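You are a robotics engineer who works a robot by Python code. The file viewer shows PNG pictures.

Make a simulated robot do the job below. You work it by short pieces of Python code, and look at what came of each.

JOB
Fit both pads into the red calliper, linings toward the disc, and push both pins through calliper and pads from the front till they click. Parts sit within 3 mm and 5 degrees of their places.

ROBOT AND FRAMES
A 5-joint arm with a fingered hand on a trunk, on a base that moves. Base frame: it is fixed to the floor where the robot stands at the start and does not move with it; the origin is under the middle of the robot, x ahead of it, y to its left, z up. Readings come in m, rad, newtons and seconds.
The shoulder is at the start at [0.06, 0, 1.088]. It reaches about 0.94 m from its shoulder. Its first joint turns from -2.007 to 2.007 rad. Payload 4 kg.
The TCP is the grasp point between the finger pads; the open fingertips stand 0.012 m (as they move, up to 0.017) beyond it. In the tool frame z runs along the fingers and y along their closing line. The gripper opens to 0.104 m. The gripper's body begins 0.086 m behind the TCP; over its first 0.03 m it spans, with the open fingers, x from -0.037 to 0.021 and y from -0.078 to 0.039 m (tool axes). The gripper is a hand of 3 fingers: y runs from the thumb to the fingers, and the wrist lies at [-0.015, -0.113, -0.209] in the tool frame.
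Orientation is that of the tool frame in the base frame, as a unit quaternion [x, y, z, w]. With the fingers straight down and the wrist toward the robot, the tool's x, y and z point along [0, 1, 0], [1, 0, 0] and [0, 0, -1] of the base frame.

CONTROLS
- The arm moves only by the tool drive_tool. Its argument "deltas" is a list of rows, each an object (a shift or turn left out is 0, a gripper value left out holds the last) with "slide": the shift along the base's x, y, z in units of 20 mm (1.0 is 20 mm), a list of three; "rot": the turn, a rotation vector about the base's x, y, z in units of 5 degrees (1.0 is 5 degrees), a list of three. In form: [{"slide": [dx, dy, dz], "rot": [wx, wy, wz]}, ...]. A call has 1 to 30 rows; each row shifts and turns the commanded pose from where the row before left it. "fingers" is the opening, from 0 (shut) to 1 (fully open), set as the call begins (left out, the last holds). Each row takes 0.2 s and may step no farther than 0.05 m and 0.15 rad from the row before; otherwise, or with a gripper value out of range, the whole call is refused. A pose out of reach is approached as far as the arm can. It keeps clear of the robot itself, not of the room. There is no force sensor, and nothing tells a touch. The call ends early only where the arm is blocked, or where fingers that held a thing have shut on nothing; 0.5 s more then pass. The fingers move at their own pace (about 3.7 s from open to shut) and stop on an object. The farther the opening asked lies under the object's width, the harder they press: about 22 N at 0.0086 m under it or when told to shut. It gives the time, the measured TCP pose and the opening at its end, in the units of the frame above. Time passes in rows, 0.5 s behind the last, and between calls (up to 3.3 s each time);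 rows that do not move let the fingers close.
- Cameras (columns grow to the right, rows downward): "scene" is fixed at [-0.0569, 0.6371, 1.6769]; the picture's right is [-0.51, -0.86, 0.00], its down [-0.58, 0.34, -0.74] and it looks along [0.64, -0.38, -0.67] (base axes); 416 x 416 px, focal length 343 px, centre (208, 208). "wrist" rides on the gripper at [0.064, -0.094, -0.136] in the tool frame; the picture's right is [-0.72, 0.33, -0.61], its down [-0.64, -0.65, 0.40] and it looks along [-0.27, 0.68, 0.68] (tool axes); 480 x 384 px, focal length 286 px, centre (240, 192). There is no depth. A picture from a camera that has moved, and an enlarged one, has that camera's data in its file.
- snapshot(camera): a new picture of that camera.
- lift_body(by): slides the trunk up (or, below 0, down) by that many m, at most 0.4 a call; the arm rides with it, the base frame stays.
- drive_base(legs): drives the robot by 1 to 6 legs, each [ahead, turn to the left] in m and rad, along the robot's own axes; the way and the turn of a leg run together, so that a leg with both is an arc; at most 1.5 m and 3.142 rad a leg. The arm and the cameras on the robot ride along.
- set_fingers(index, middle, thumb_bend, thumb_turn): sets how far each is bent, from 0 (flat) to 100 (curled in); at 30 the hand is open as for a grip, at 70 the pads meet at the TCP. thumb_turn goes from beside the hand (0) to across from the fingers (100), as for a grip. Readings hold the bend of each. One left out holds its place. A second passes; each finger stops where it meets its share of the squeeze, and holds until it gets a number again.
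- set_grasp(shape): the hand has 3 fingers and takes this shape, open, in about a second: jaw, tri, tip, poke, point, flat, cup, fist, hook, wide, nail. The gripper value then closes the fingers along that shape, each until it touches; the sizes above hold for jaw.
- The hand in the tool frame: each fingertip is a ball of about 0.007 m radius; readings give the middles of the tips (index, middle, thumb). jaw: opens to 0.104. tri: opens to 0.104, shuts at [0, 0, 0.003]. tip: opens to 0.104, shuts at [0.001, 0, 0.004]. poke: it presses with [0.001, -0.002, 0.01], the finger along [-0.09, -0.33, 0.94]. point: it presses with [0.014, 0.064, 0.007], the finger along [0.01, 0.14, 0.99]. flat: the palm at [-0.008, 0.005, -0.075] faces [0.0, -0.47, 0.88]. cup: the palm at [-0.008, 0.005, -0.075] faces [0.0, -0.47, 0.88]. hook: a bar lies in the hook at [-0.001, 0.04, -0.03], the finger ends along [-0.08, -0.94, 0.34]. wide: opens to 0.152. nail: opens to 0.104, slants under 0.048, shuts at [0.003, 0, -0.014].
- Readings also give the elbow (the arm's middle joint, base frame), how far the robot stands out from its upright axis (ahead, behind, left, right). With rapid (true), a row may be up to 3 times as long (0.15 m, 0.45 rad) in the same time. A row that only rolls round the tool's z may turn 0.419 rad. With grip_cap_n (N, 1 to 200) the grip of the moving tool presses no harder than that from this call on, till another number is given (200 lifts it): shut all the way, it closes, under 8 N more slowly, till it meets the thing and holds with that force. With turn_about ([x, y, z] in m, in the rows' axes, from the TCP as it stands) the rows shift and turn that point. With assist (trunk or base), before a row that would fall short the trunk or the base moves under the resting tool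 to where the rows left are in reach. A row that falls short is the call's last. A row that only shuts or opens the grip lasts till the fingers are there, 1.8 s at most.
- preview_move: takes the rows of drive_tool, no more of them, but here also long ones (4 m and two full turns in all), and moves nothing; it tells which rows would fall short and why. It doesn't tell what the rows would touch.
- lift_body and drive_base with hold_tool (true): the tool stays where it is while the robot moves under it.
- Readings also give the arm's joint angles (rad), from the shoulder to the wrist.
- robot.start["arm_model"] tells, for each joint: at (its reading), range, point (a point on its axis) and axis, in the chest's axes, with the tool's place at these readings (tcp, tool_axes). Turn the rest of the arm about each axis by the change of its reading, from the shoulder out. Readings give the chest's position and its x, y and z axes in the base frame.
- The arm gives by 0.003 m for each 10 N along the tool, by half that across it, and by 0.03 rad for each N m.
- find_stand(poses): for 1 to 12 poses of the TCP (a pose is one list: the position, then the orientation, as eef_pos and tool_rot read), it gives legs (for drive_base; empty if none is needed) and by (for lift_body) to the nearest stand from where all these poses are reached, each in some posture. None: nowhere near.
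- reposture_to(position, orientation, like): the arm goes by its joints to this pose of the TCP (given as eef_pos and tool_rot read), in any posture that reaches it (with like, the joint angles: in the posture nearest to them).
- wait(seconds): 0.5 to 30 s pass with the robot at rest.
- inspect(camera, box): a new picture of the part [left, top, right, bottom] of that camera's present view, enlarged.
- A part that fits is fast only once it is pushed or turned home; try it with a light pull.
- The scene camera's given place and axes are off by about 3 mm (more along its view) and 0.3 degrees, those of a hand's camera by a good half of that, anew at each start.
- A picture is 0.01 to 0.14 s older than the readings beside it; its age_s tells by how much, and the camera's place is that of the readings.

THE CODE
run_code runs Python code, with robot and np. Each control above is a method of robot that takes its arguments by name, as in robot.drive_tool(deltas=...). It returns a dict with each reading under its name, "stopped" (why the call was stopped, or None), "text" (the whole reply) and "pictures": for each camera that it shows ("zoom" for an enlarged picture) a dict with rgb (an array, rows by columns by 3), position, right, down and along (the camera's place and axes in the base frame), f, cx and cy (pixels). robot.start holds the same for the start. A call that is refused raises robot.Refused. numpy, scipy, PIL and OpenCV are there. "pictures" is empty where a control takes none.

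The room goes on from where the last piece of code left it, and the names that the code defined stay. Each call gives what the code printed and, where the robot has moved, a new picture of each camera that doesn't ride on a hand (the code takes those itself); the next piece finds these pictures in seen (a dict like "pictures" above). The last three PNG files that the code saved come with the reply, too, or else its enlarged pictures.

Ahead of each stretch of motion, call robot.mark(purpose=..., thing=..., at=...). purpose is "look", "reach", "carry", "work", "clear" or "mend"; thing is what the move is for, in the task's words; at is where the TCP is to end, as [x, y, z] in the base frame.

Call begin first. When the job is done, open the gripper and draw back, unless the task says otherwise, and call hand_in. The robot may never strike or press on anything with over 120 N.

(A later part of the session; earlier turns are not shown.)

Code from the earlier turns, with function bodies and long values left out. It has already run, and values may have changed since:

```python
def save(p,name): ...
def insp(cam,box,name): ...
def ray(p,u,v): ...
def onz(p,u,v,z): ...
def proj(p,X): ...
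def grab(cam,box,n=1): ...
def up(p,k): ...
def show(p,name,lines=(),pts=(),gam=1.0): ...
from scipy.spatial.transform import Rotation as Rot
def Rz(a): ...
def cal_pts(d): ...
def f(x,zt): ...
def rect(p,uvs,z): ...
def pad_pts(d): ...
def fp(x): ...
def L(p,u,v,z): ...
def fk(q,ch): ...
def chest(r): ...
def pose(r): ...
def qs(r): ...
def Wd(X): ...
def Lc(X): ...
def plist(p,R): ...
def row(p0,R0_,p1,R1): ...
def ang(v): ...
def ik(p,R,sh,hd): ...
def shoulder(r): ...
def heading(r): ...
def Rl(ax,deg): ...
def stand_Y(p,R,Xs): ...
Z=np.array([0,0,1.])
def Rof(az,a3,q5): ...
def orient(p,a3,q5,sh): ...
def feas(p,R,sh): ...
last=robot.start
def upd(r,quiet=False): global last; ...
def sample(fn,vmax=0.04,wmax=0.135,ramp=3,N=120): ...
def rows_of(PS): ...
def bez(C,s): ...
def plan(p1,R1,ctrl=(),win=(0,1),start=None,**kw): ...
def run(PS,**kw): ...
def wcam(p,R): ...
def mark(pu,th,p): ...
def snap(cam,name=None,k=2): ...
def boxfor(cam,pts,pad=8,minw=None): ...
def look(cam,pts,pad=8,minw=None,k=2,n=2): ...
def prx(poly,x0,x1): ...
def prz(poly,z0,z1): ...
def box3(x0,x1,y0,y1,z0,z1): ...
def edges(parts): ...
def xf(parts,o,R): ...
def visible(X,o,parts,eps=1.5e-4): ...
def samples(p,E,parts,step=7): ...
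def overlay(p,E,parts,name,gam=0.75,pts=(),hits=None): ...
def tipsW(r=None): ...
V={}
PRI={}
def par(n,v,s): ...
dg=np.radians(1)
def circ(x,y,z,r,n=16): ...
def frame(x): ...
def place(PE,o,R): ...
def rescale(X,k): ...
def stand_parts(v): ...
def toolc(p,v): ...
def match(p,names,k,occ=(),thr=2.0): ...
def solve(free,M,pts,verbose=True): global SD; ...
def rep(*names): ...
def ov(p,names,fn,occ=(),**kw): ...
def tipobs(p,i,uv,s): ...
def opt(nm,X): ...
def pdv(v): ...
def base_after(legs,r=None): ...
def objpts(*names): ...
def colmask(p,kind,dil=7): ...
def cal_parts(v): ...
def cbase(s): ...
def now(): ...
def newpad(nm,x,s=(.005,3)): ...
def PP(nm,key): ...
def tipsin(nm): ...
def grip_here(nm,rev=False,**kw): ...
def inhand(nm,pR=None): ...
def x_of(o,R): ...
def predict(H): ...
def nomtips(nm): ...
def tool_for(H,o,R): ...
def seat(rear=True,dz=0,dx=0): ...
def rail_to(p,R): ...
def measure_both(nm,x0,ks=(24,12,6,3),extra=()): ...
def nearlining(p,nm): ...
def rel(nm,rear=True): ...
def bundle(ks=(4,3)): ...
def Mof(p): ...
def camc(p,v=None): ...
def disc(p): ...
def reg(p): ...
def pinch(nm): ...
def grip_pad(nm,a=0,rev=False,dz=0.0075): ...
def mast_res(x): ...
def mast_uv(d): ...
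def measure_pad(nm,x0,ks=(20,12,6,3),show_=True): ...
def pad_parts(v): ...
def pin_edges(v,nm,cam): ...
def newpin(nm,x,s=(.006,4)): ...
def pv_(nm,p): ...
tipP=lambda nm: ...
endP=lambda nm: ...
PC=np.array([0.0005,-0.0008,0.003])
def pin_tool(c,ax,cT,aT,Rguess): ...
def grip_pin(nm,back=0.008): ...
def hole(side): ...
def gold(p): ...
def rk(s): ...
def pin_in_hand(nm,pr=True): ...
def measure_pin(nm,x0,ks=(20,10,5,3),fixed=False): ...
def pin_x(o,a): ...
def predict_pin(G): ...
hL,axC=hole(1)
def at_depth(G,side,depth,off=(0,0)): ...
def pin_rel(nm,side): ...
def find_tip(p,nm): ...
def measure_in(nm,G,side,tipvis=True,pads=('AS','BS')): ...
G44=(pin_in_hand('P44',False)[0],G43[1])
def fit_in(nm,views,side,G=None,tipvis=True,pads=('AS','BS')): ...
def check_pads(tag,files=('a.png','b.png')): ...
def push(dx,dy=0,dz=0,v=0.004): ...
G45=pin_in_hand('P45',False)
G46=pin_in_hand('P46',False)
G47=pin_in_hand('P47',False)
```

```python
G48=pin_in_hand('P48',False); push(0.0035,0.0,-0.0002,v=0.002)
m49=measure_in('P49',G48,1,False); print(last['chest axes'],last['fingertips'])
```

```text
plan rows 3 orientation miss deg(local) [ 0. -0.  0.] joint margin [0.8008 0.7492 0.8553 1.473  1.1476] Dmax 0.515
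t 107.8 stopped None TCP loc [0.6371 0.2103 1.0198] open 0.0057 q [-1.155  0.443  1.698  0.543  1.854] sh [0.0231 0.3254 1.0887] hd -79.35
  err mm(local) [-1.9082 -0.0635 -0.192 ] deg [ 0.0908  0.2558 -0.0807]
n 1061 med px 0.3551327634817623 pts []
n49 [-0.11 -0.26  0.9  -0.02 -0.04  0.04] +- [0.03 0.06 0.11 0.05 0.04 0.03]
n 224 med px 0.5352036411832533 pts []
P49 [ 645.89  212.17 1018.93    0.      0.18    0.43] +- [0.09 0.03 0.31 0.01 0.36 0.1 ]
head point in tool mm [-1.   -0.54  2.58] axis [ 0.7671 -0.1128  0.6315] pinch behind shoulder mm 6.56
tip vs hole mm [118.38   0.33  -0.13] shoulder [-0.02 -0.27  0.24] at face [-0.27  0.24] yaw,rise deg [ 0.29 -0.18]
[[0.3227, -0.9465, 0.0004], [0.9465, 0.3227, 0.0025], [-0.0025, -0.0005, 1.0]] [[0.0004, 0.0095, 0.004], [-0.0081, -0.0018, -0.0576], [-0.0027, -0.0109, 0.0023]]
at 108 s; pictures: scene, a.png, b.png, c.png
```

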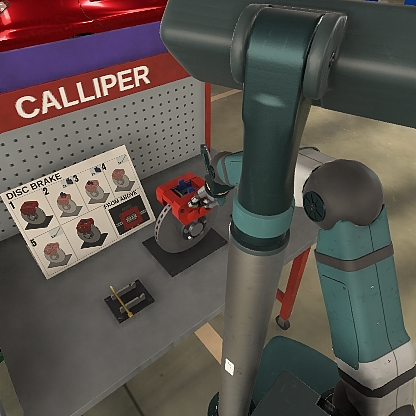

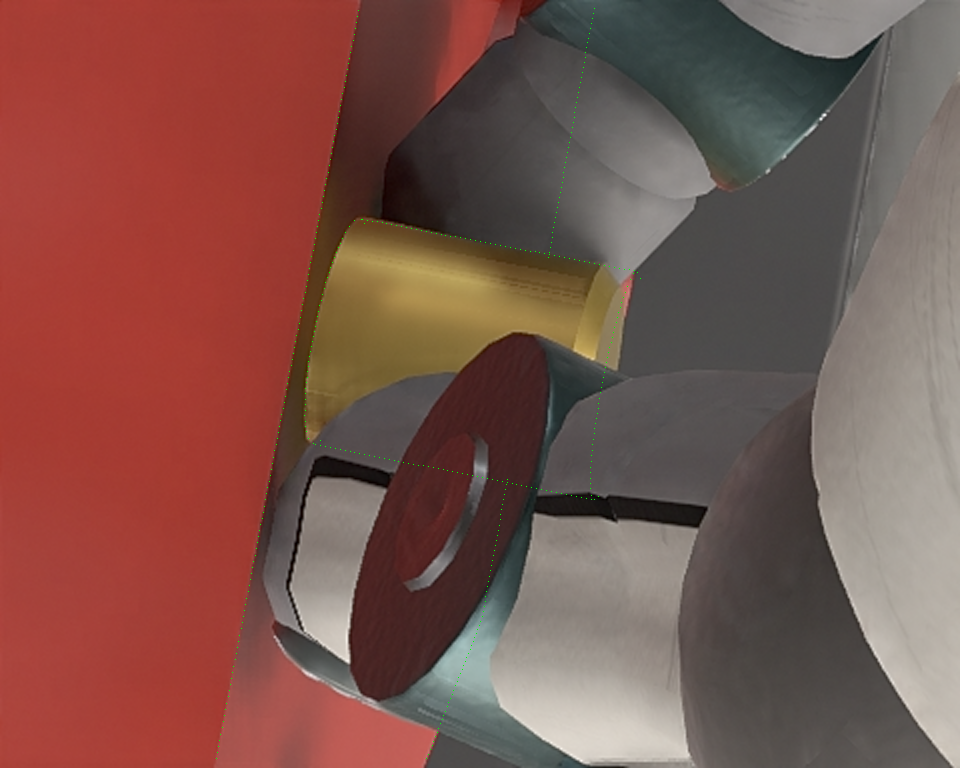

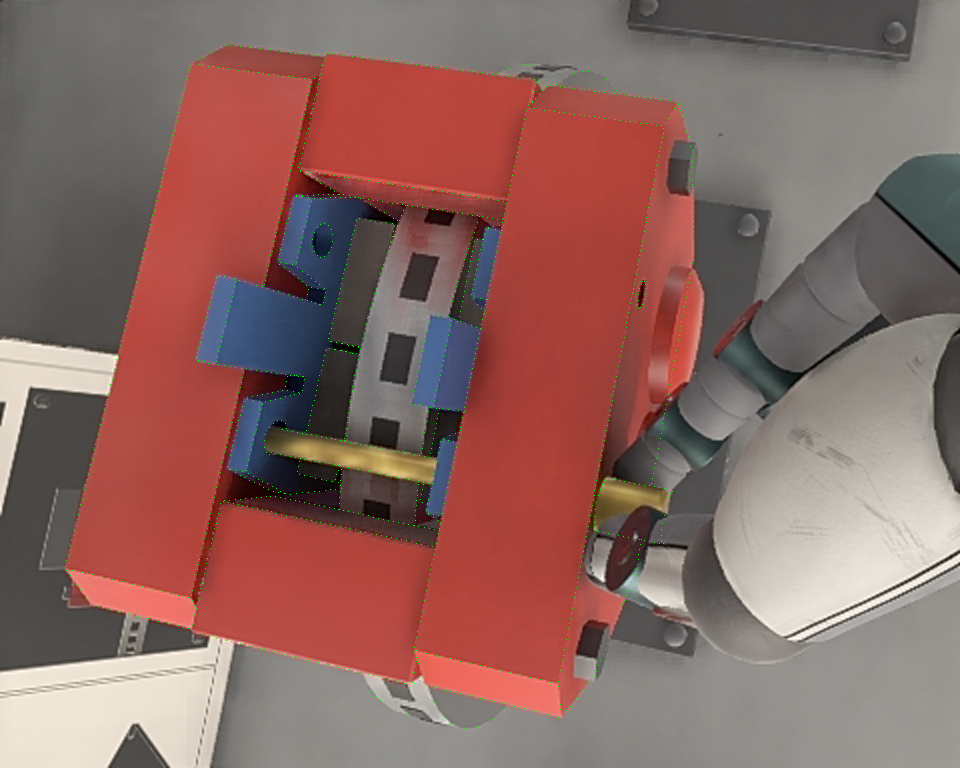

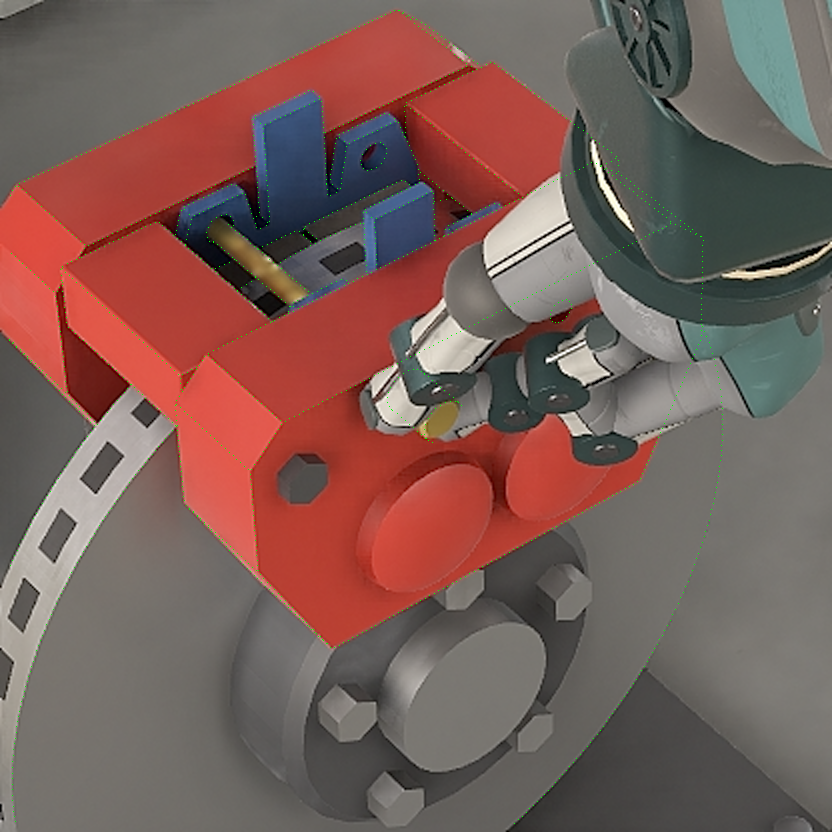

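```python
push(-0.0195,0.0002,-0.0002,v=0.005)
G_=(G44[0]+0.002*G44[1],pin_in_hand('P49',False)[1]); G_=(G_[0],now()[1].T@axC)
m50=measure_in('P50',G_,1,False); print(last['chest axes'],last['fingertips'])
```

```text
plan rows 5 orientation miss deg(local) [ 0. -0.  0.] joint margin [0.8032 0.7037 0.7878 1.4679 1.1491] Dmax 0.514
t 109.2 stopped None TCP loc [0.6313 0.2118 1.0192] open 0.0056 q [-1.152  0.41   1.754  0.497  1.85 ] sh [0.026  0.3256 1.0873] hd -79.23
  err mm(local) [13.7972  1.5395 -1.3063] deg [-0.0824 -0.808   0.0692]
n 1115 med px 0.36033098177989453 pts []
n50 [-0.29 -1.13 -0.45  0.06  0.   -0.06] +- [0.03 0.06 0.1  0.05 0.03 0.03]
n 228 med px 0.6752564407619759 pts []
P50 [ 643.43  212.3  1018.17    0.     -0.5     0.24] +- [0.14 0.04 0.45 0.01 0.47 0.09]
head point in tool mm [ 2.51 -1.23  4.01] axis [ 0.7677 -0.1088  0.6315] pinch behind shoulder mm 10.23
tip vs hole mm [115.92   0.08   0.51] shoulder [-2.49 -0.14 -0.52] at face [-0.14 -0.5 ] yaw,rise deg [0.11 0.5 ]
[[0.3235, -0.9462, -0.0002], [0.9462, 0.3235, -0.0014], [0.0014, 0.0003, 1.0]] [[0.0014, 0.0078, 0.0038], [-0.0081, -0.0018, -0.0576], [0.0009, -0.0122, 0.0014]]
at 109 s; pictures: scene, a.png, b.png, c.png
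```

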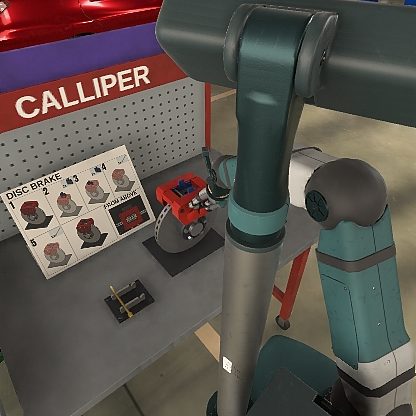

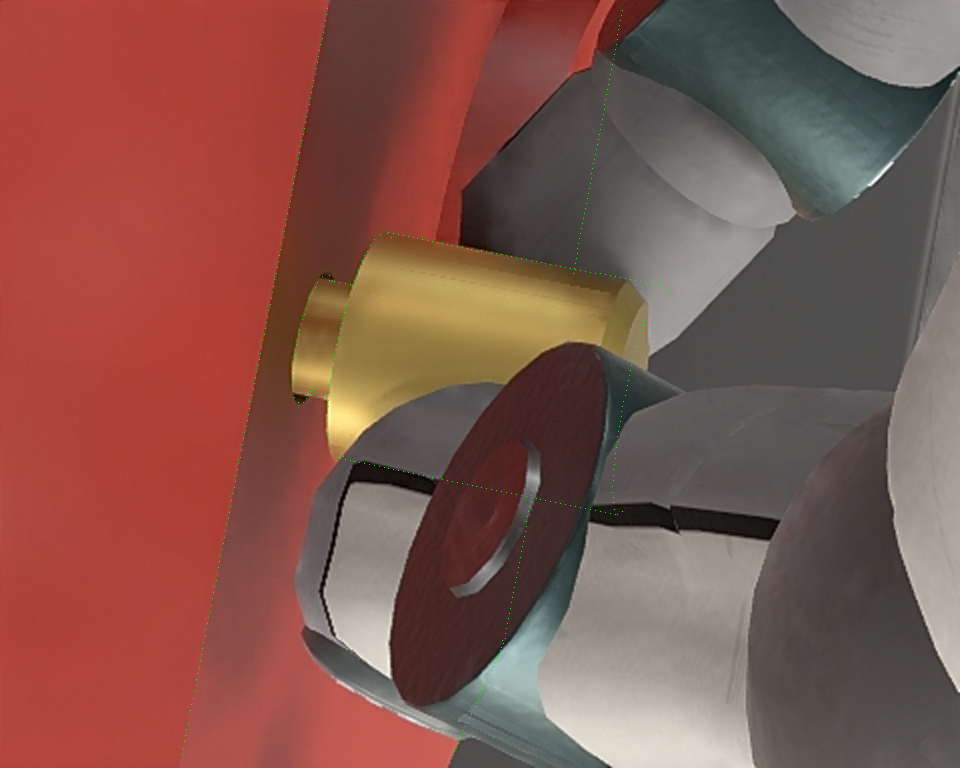

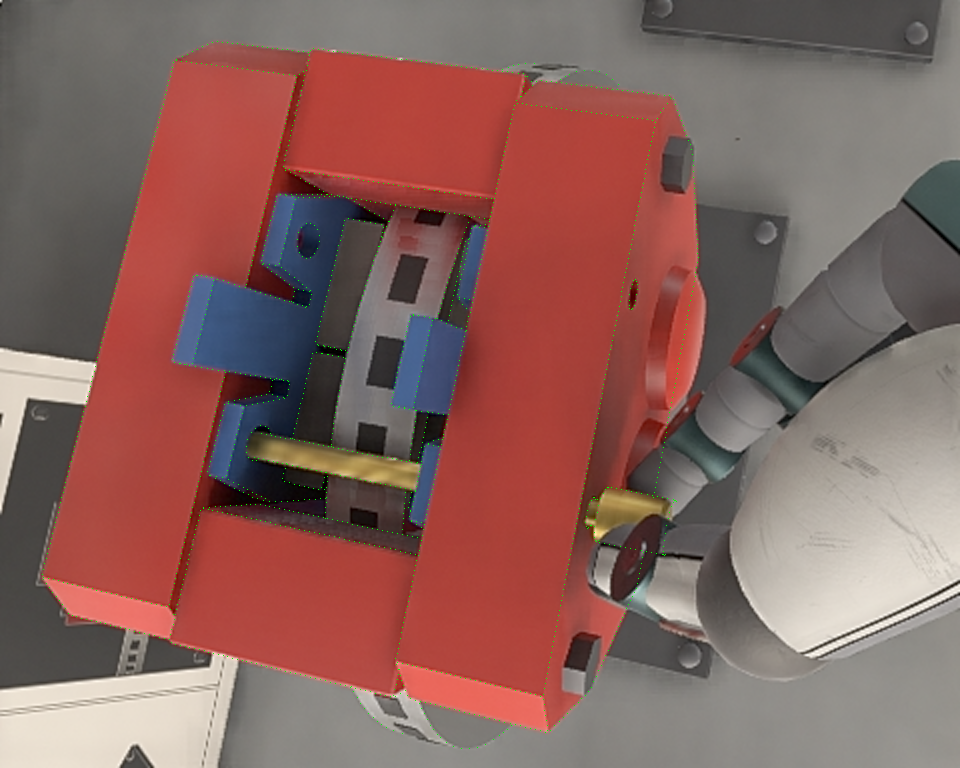

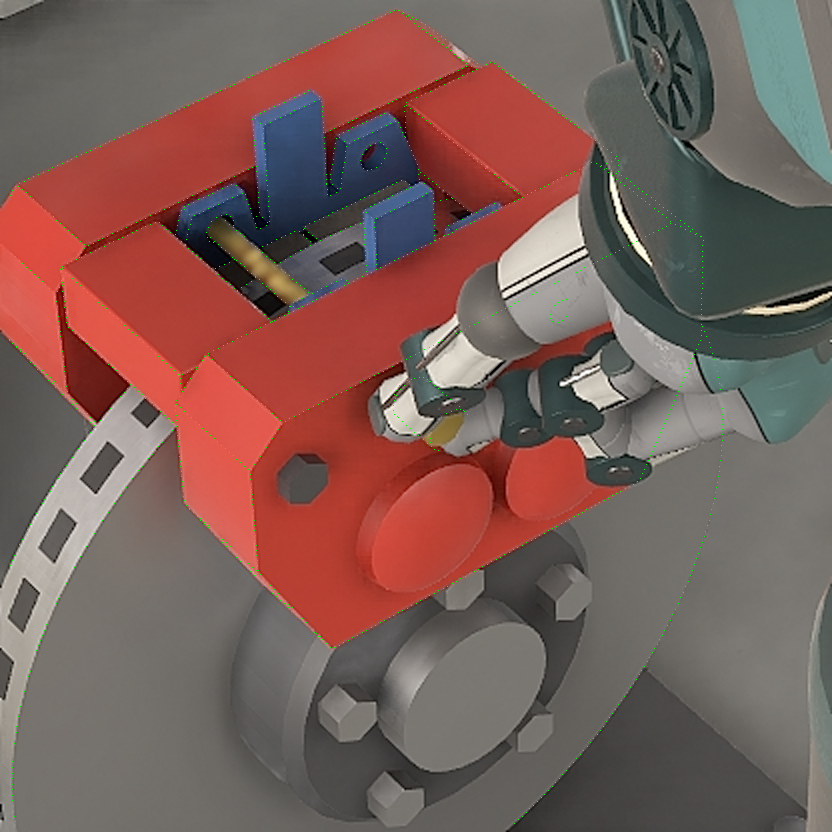

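```python
push(0.0075,0.0,0.0002,v=0.004)
G_=(G44[0],now()[1].T@axC)
m51=measure_in('P51',G_,1,False); print(last['chest axes'],last['fingertips'])
```

```text
plan rows 3 orientation miss deg(local) [ 0. -0. -0.] joint margin [0.8051 0.7256 0.8144 1.4948 1.1497] Dmax 0.509
t 110.0 stopped None TCP loc [0.6326 0.2097 1.0199] open 0.0054 q [-1.152  0.419  1.737  0.513  1.852] sh [0.0249 0.3251 1.0891] hd -79.35
  err mm(local) [-5.7437 -1.0542  0.9519] deg [-0.1171  0.3318 -0.0955]
n 1141 med px 0.3605236196068595 pts []
n51 [-0.11  0.19 -0.29  0.13 -0.02  0.02] +- [0.03 0.05 0.1  0.05 0.03 0.03]
n 233 med px 0.7790167587160444 pts []
P51 [ 643.04  211.97 1018.63    0.     -0.13    0.56] +- [0.14 0.05 0.47 0.01 0.5  0.11]
head point in tool mm [ 0.56 -1.17  3.12] axis [ 0.7638 -0.1133  0.6354] pinch behind shoulder mm 8.17
tip vs hole mm [115.53   0.42   0.2 ] shoulder [-2.88 -0.46 -0.06] at face [-0.44 -0.06] yaw,rise deg [0.43 0.13]
[[0.3226, -0.9465, 0.0], [0.9465, 0.3226, -0.0001], [0.0001, 0.0, 1.0]] [[0.0014, 0.0078, 0.0038], [-0.0081, -0.0018, -0.0576], [-0.0013, -0.0114, 0.0019]]
at 110 s; pictures: scene, a.png, b.png, c.png
```

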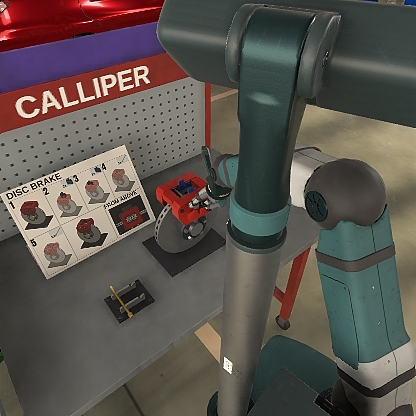

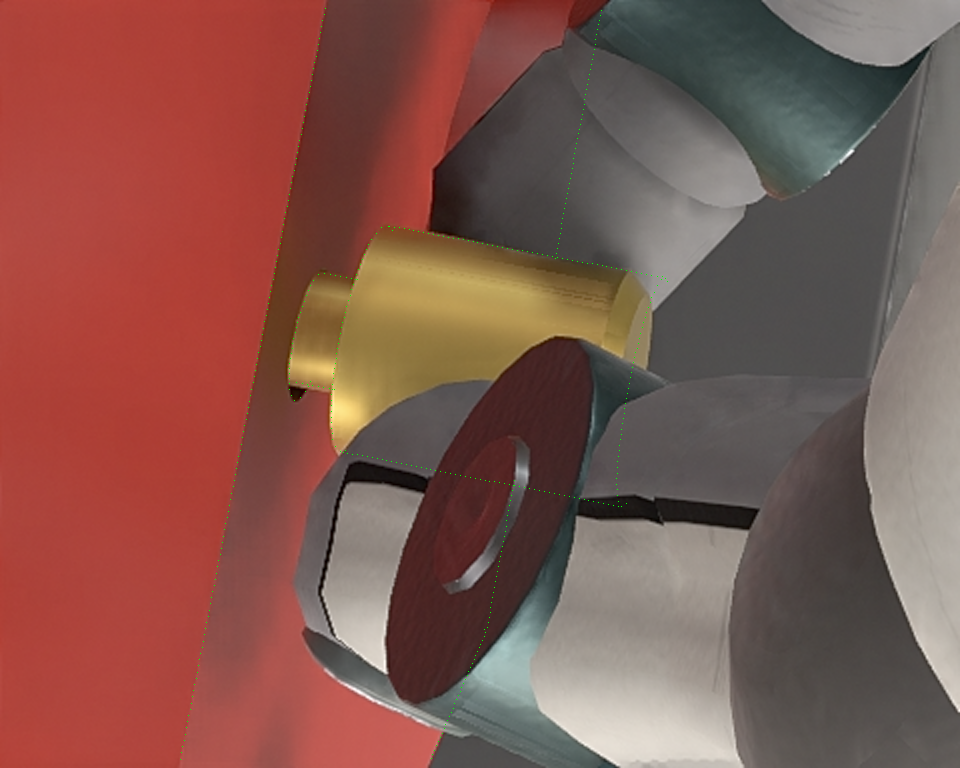

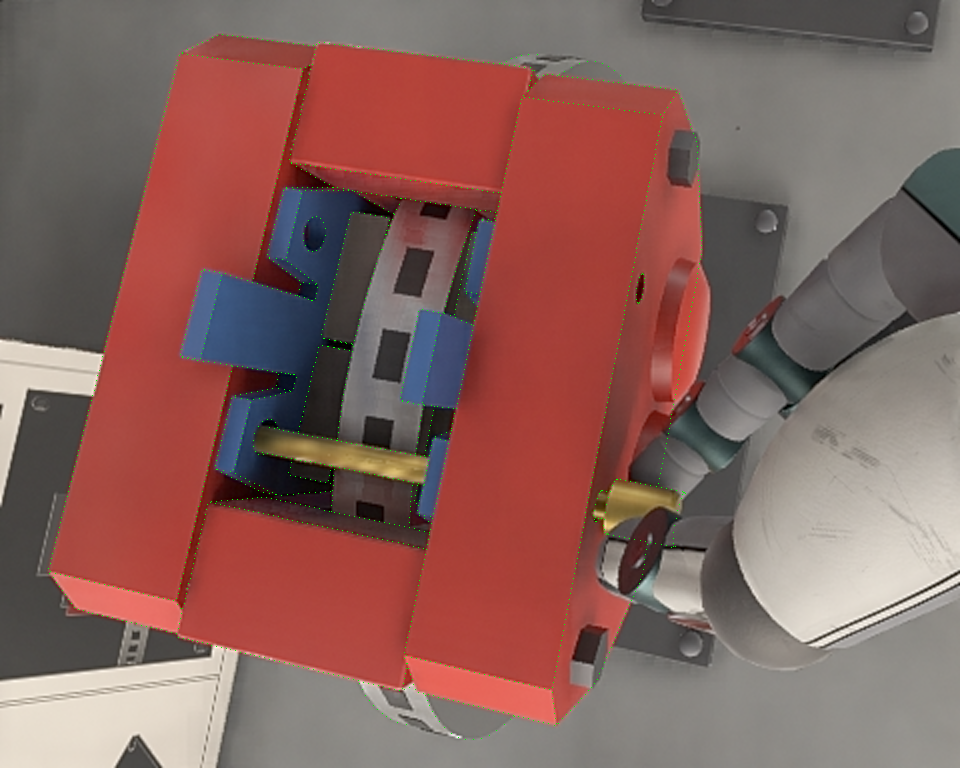

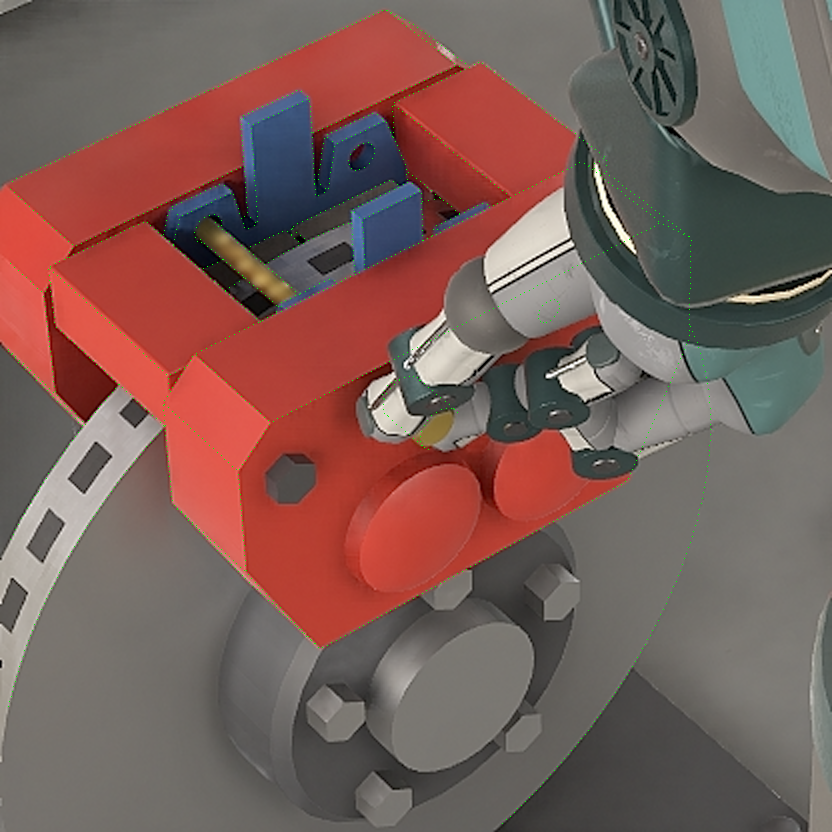

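```python
def move_pc(d,ctrl=None,v=0.006,pre=0,post=0,**kw):
    p_,R_=now(); a=R_.T@axC; pt,Rt=pin_tool(p_+R_@PC+d,axC,PC,a,R_)
    PS=plan(pt,Rt,ctrl=[] if ctrl is None else [p_+ctrl],start=now(),vmax=v,wmax=0.03,ramp=2); return run([PS[0]]*pre+PS+[PS[-1]]*post,**kw)
TH=np.array([0.0003,-0.0050,0.0027])
def thumb_rel(side): p_,R_=now(); e=frame(V['C'])[1].T@(p_+R_@TH-hole(side)[0]); print('pressing tip vs hole mm',np.round(e*1000,2)); return e
mark('work','first pin',now()[0]-0.012*axC)
move_pc(-0.018*axC,pre=2,fingers=0.19)
e=thumb_rel(1); move_pc(Wd([0,-e[1],-e[2]]),post=3,fingers=0)
def see_head(nm,side,x0):
    h_,ax=hole(side); o,R=frame(V['C']); top=np.array([o+R@[x,y,z] for x,z in ((-.06,-.03),(-.06,0),(.06,0)) for y in (-.07,.07)])
    ends=np.array([h_-0.028*ax,h_+0.004*ax]); a=look('wrist',ends,10); c=look('wrist',top,4); b=look('scene',ends,6); reg(a); n='n%d'%a['id']; PRI[n][1][:3]=.001
    for p in (c,a): p['mask']=colmask(p,'rb',9)&~colmask(p,'g',6)
    for k in (14,8,4,3): solve([n],match(c,['C','AS','BS'],k)+match(a,['C'],k*1.5),[],k==3)
    newpin(nm,pin_x(h_+x0*ax,ax)); PRI[nm][1][:]=[.003,.0004,.0002,1e-4,.1*dg,.2*dg]; g=gold(a); q=pv_(nm,g); xx=V[nm].copy(); best=[]
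    def sh_only(M): return [(p,n_,I[s],T[s],m[s],nn[s]) for p,n_,I,T,m,nn in M for s in [I<38]]
    for dx in np.arange(-.004,.004,.00025):
        V[nm]=xx+[dx,0,0,0,0,0]; best.append((sum((m[2]>=14).sum() for m in sh_only(match(g,[q],4,thr=3))),dx))
    V[nm]=xx+[max(best)[1],0,0,0,0,0]
    for k in (8,5,3): solve([nm],sh_only(match(g,[q],k)),[],k==3)
    pin_rel(nm,side); thumb_rel(side); print('chest tilt',last['chest axes'][2],last['fingertips'])
    ov(a,[q,'C'],'a.png'); ov(b,[pv_(nm,b),'C'],'b.png'); return a,c,b
h53=see_head('P53',1,-0.0029)
```

```text
plan rows 5 orientation miss deg(local) [ 0. -0.  0.] joint margin [0.8055 0.6902 0.7594 1.496  1.1511] Dmax 0.506
t 112.4 stopped None TCP loc [0.6167 0.2116 1.0194] open 0.0188 q [-1.147  0.377  1.803  0.487  1.845] sh [0.025  0.3251 1.0891] hd -79.35
  err mm(local) [ 2.1933  1.743  -0.2168] deg [ 0.0992  0.0002 -0.0267]
pressing tip vs hole mm [-26.74   4.09   2.29]
plan rows 2 orientation miss deg(local) [ 0. -0.  0.] joint margin [0.8091 0.695  0.7661 1.5187 1.1546] Dmax 0.49
t 113.8 stopped None TCP loc [0.6158 0.2067 1.0171] open 0.0 q [-1.138  0.382  1.801  0.485  1.838] sh [0.0251 0.3252 1.0891] hd -79.35
  err mm(local) [-0.9197 -0.8322 -0.0173] deg [-0.0817 -0.0117 -0.0897]
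n 1093 med px 0.35694614700309574 pts []
n 64 med px 0.6376636261555657 pts []
tip vs hole mm [115.56  -0.07  -0.  ] shoulder [-2.84 -0.36 -0.01] at face [-0.35 -0.01] yaw,rise deg [0.14 0.01]
pressing tip vs hole mm [-27.52  -1.64   0.35]
chest tilt [0.0002, 0.0001, 1.0] [[0.0007, 0.006, 0.004], [-0.0086, -0.0027, -0.0519], [-0.0008, -0.0049, 0.0029]]
at 114 s; pictures: scene, a.png, b.png
```

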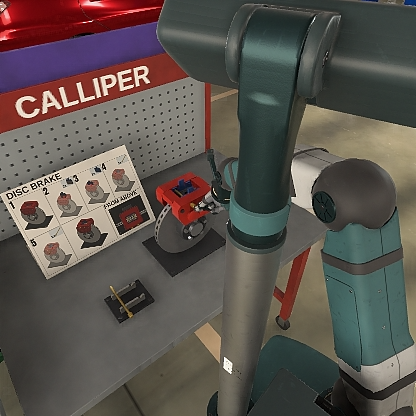

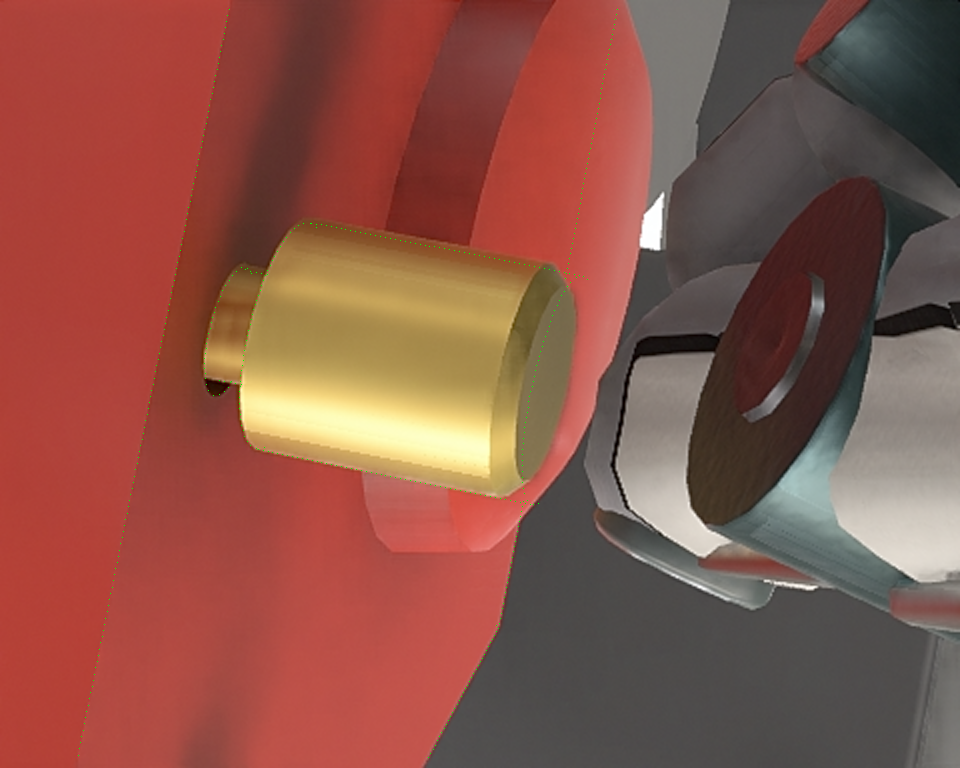

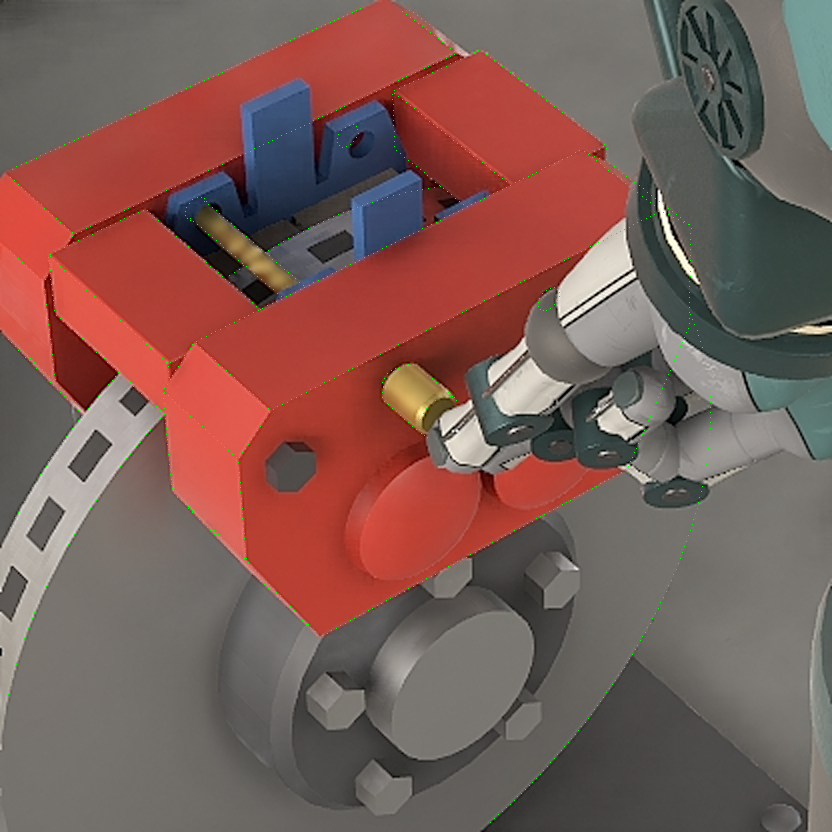

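```python
push(0.0175,-0.0003,-0.0003,v=0.004)
h54=see_head('P54',1,0.0)
```

```text
plan rows 6 orientation miss deg(local) [ 0. -0.  0.] joint margin [0.8123 0.6983 0.7647 1.5011 1.1563] Dmax 0.506
t 115.5 stopped None TCP loc [0.633  0.2039 1.0161] open 0.0 q [-1.143  0.428  1.735  0.508  1.845] sh [0.025  0.3237 1.0876] hd -79.35
  err mm(local) [-0.4757 -1.7277 -1.0723] deg [0.061  0.2069 0.0321]
n 1125 med px 0.3467281436699804 pts []
n 55 med px 0.7868418150106562 pts []
tip vs hole mm [116.75  -0.05  -0.01] shoulder [-1.66  0.06 -0.  ] at face [ 0.06 -0.  ] yaw,rise deg [-0.06 -0.  ]
pressing tip vs hole mm [-11.44  -3.85  -1.61]
chest tilt [0.0004, -0.0008, 1.0] [[0.0026, -0.0005, 0.0022], [-0.0088, -0.0025, -0.0576], [-0.0067, 0.0043, -0.0008]]
at 115 s; pictures: scene, a.png, b.png
```

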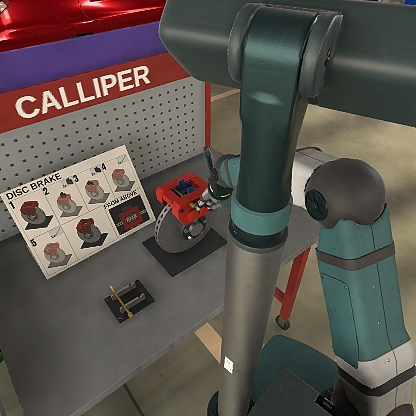

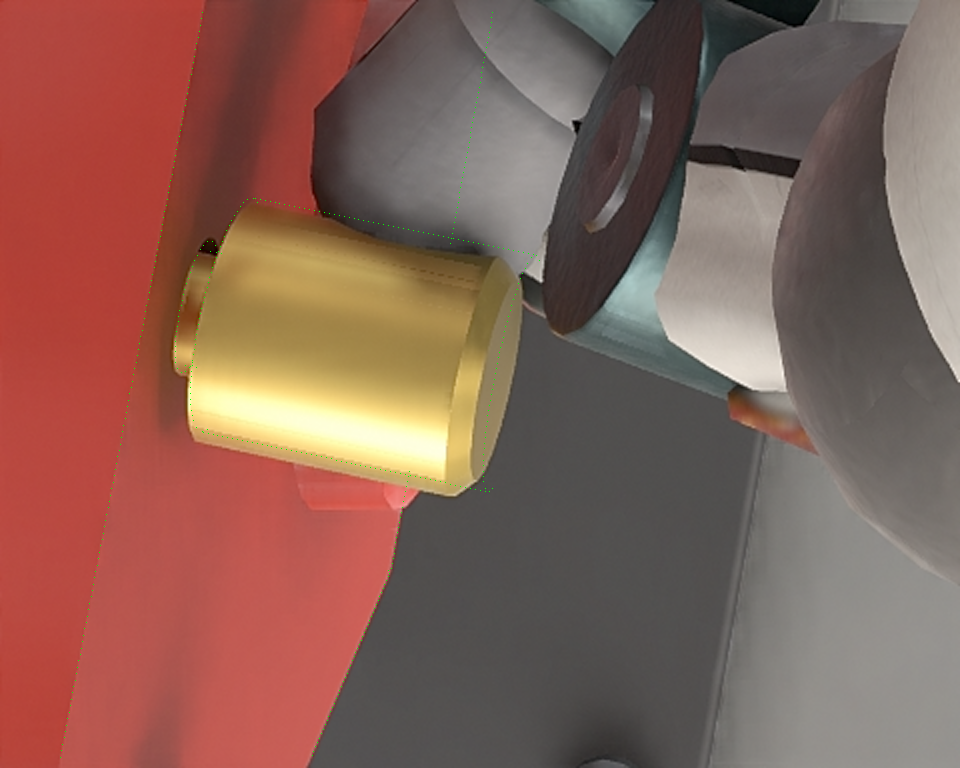

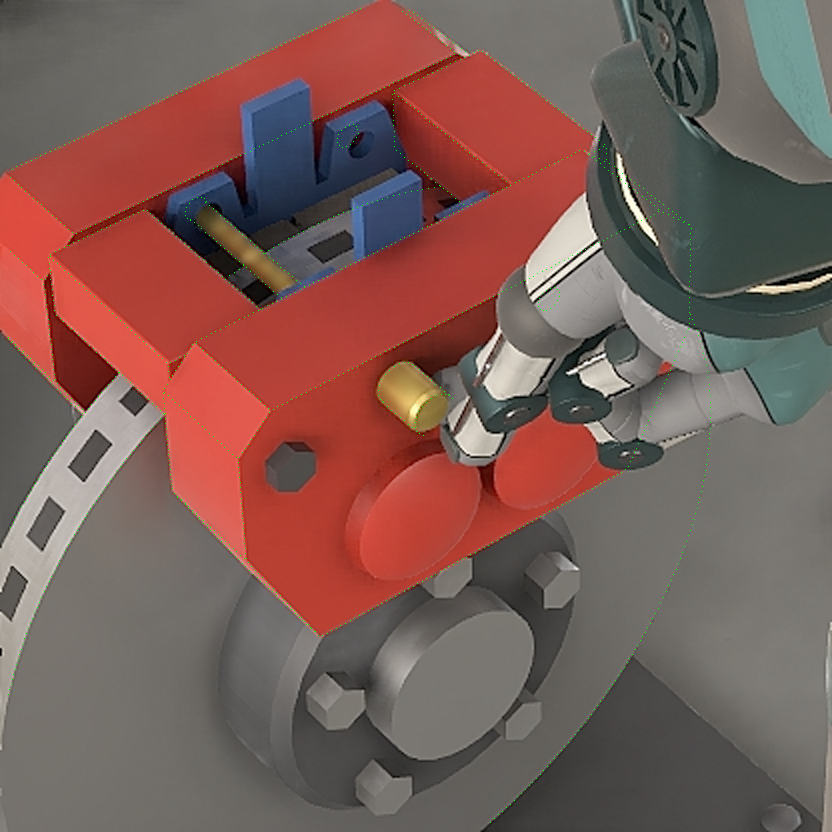

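```python
p_,R_=now(); hL,axC=hole(1)
aT1=Rot.from_rotvec(R_.T@Z*(-5*dg)).apply(R_.T@axC)
def regrip_pose(side,xs,back=0.0113): h_,ax=hole(side); return pin_tool(h_+(xs-back)*ax,ax,PC+[0,-0.0006,0],aT1,now()[1])
g1=regrip_pose(1,-0.0017); mark('mend','first pin',g1[0])
run(plan(p_-0.014*axC,R_,start=now(),vmax=0.008,ramp=1))
PS=plan(*g1,ctrl=[g1[0]-0.014*axC],start=now(),vmax=0.004,wmax=0.03,ramp=2); run([PS[0]]*4+PS,fingers=0.235)
h56=see_head('P56',1,-0.0017); pin_in_hand('P56');
```

```text
plan rows 2 orientation miss deg(local) [-0.1732  0.0441 -0.0951] joint margin [0.8135 0.706  0.7762 1.4984 1.1564] Dmax 0.506
t 116.3 stopped None TCP loc [0.6189 0.2085 1.0167] open 0.0 q [-1.14   0.389  1.791  0.489  1.84 ] sh [0.0257 0.3251 1.0894] hd -79.23
  err mm(local) [0.8766 4.8862 1.1985] deg [-0.1391 -0.1825  0.1283]
plan rows 6 orientation miss deg(local) [-0.0595  0.0146 -0.0331] joint margin [0.8119 0.7025 0.77   1.5039 1.1592] Dmax 0.504
t 119.7 stopped None TCP loc [0.6315 0.208  1.0204] open 0.0235 q [-1.143  0.419  1.733  0.51   1.745] sh [0.0261 0.325  1.0893] hd -79.35
  err mm(local) [ 0.8592 -2.0782  0.7948] deg [-0.1885 -0.0852  0.1062]
n 1112 med px 0.3721860729655957 pts []
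n 70 med px 1.0783285227760064 pts []
tip vs hole mm [116.52  -0.18   0.03] shoulder [-1.89 -0.25  0.03] at face [-0.25  0.03] yaw,rise deg [0.03 0.  ]
pressing tip vs hole mm [-12.53   0.27   2.55]
chest tilt [0.0003, 0.0001, 1.0] [[0.0002, 0.0201, 0.0047], [-0.0097, -0.0047, -0.0471], [0.0002, -0.0211, 0.0029]]
head point in tool mm [ 1.48 -3.18  5.69] axis [ 0.8049 -0.041   0.592 ] pinch behind shoulder mm 10.48
at 120 s; pictures: scene, a.png, b.png
```

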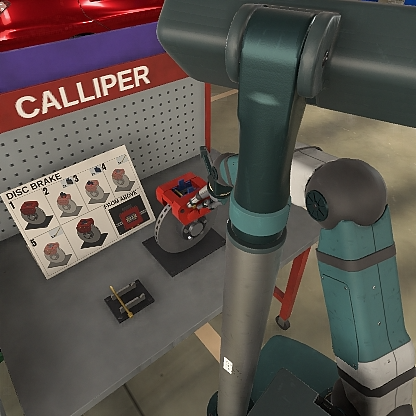

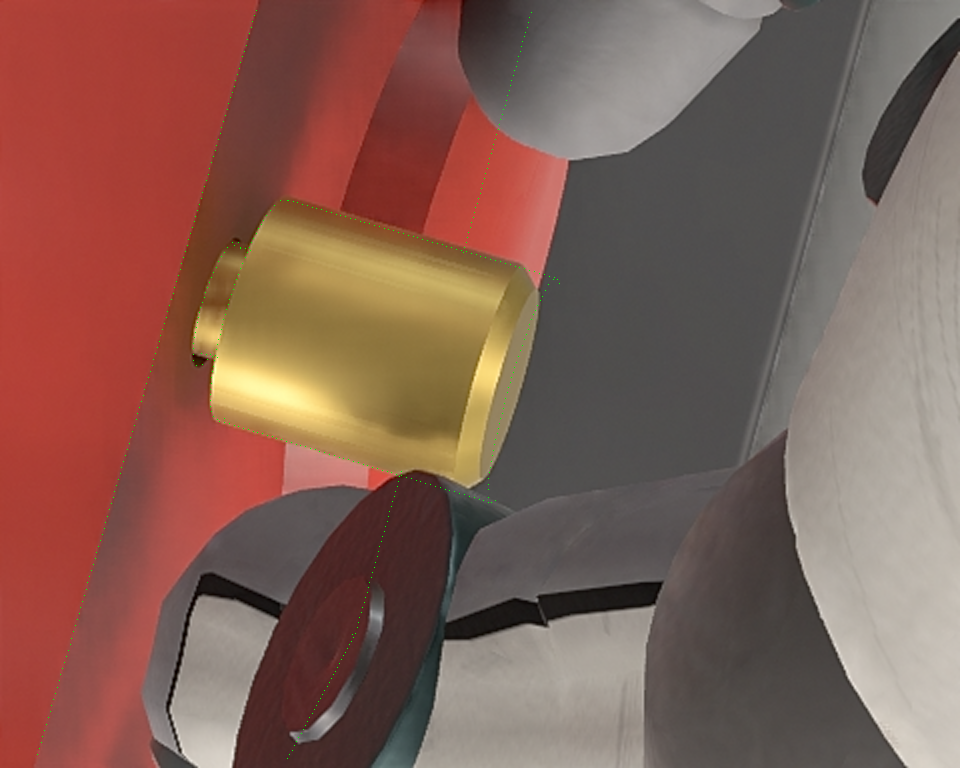

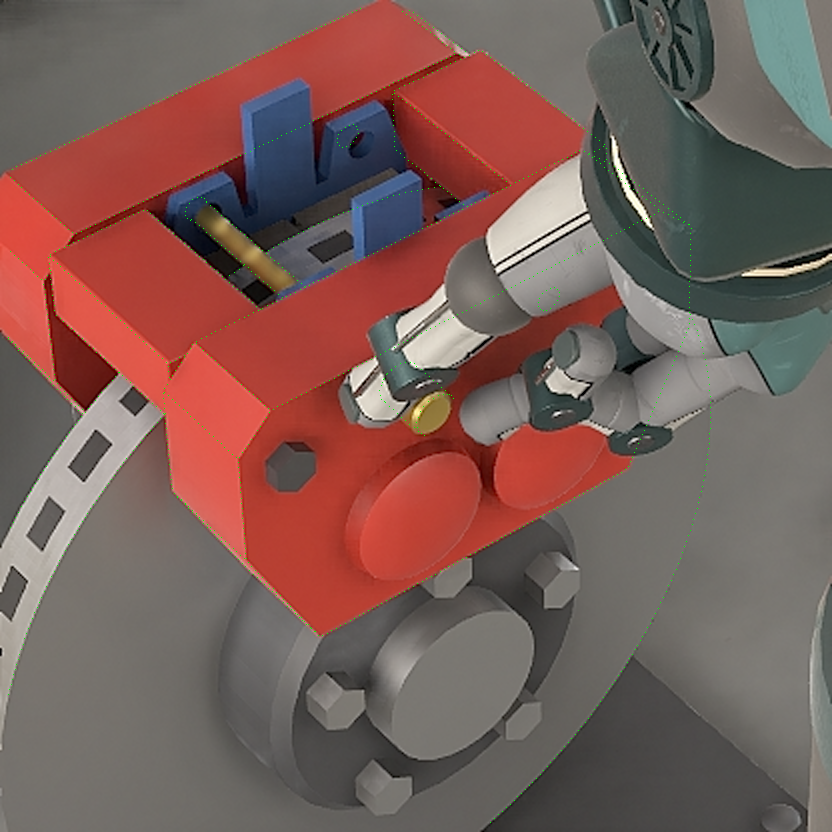

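```python
c_,a_=pin_in_hand('P56',False); e=c_-(PC+[0,-0.0006,0]); e-=a_*(e@a_); print(e*1000)
move_pc(now()[1]@e+0.0002*axC,post=7,fingers=0)
h57=see_head('P57',1,-0.0019); pin_in_hand('P57');
```

```text
[-0.9942 -1.6755  1.2358]
plan rows 1 orientation miss deg(local) [-0.  0.  0.] joint margin [0.81   0.7331 0.826  1.5031 1.2536] Dmax 0.505
t 121.6 stopped None TCP loc [0.6314 0.2092 1.0191] open 0.0064 q [-1.147  0.419  1.735  0.51   1.749] sh [0.0259 0.3249 1.0893] hd -79.35
  err mm(local) [-0.1333 -0.5928 -0.5387] deg [0.0523 0.129  0.044 ]
n 1120 med px 0.3360878721520018 pts []
n 49 med px 0.708683762324735 pts []
tip vs hole mm [116.71  -0.13   0.02] shoulder [-1.7  -0.25  0.02] at face [-0.25  0.02] yaw,rise deg [0.06 0.  ]
pressing tip vs hole mm [-12.59   2.59   2.21]
chest tilt [0.0002, 0.0, 1.0] [[0.0021, 0.008, 0.0035], [-0.0082, -0.0023, -0.0571], [0.0005, -0.0122, 0.0035]]
head point in tool mm [ 2.72 -1.52  4.54] axis [ 0.8054 -0.0422  0.5913] pinch behind shoulder mm 10.73
at 122 s; pictures: scene, a.png, b.png
```

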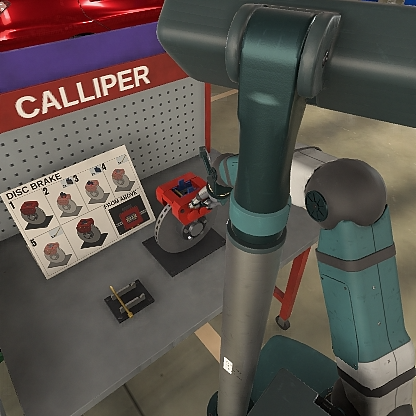

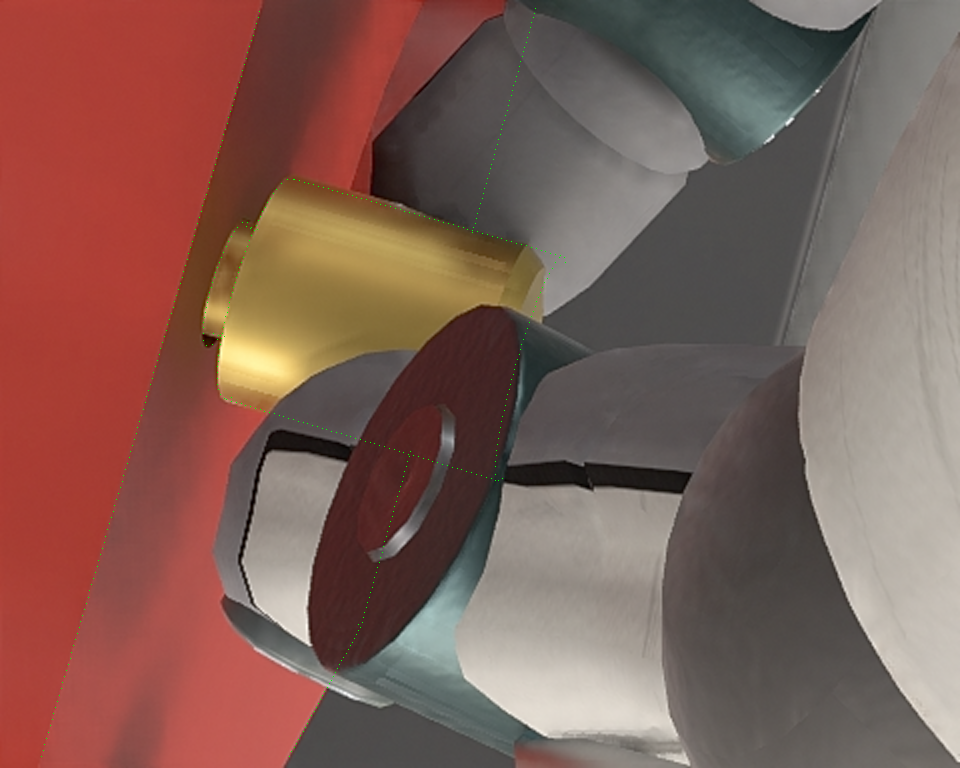

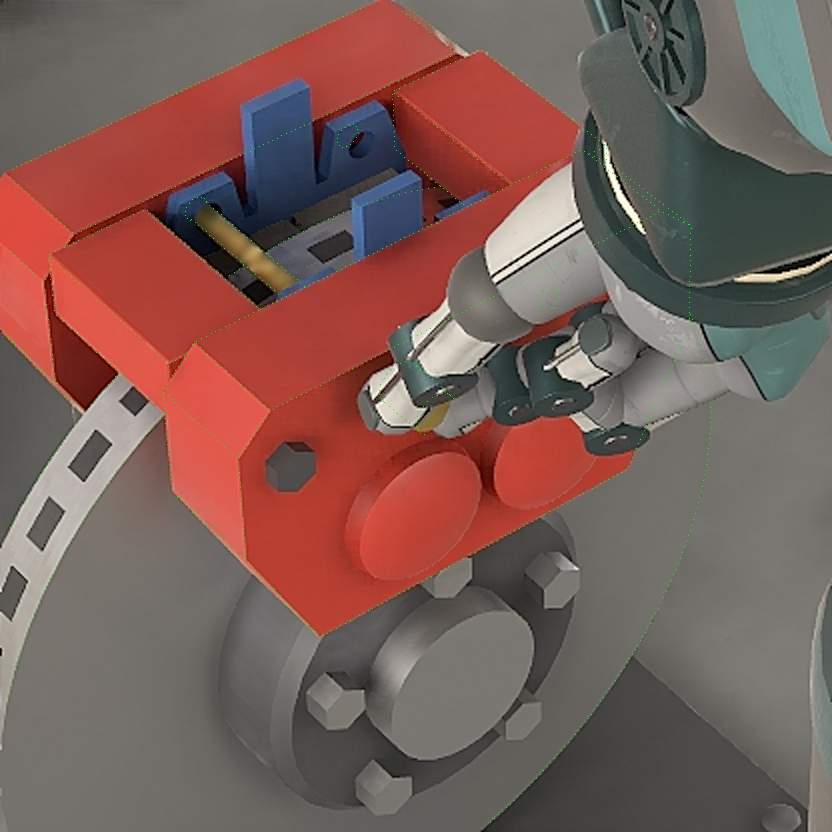

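```python
mark('work','first pin',now()[0]+0.004*axC)
push(0.0145,0.0002,0.0,v=0.003)
h58=see_head('P58',1,0.0); pin_in_hand('P58');
```

```text
plan rows 6 orientation miss deg(local) [ 0. -0.  0.] joint margin [0.8038 0.7332 0.8266 1.4805 1.2466] Dmax 0.519
t 123.2 stopped None TCP loc [0.6371 0.2099 1.0199] open 0.0064 q [-1.15   0.447  1.693  0.538  1.752] sh [0.0227 0.326  1.0884] hd -79.35
  err mm(local) [-8.7088 -0.163   0.346 ] deg [0.0978 0.4964 0.0134]
n 1094 med px 0.3525846052146001 pts []
n 48 med px 0.39278399121225105 pts []
tip vs hole mm [118.37  -0.25   0.01] shoulder [-0.03 -0.31  0.01] at face [-0.31  0.01] yaw,rise deg [0.03 0.  ]
pressing tip vs hole mm [-7.19  1.99  2.52]
chest tilt [-0.0024, -0.0002, 1.0] [[0.0009, 0.0082, 0.0042], [-0.0085, -0.0024, -0.0581], [-0.0037, -0.0121, 0.0024]]
head point in tool mm [-0.61 -1.6   2.8 ] axis [ 0.8095 -0.0477  0.5851] pinch behind shoulder mm 7.02
at 123 s; pictures: scene, a.png, b.png
```

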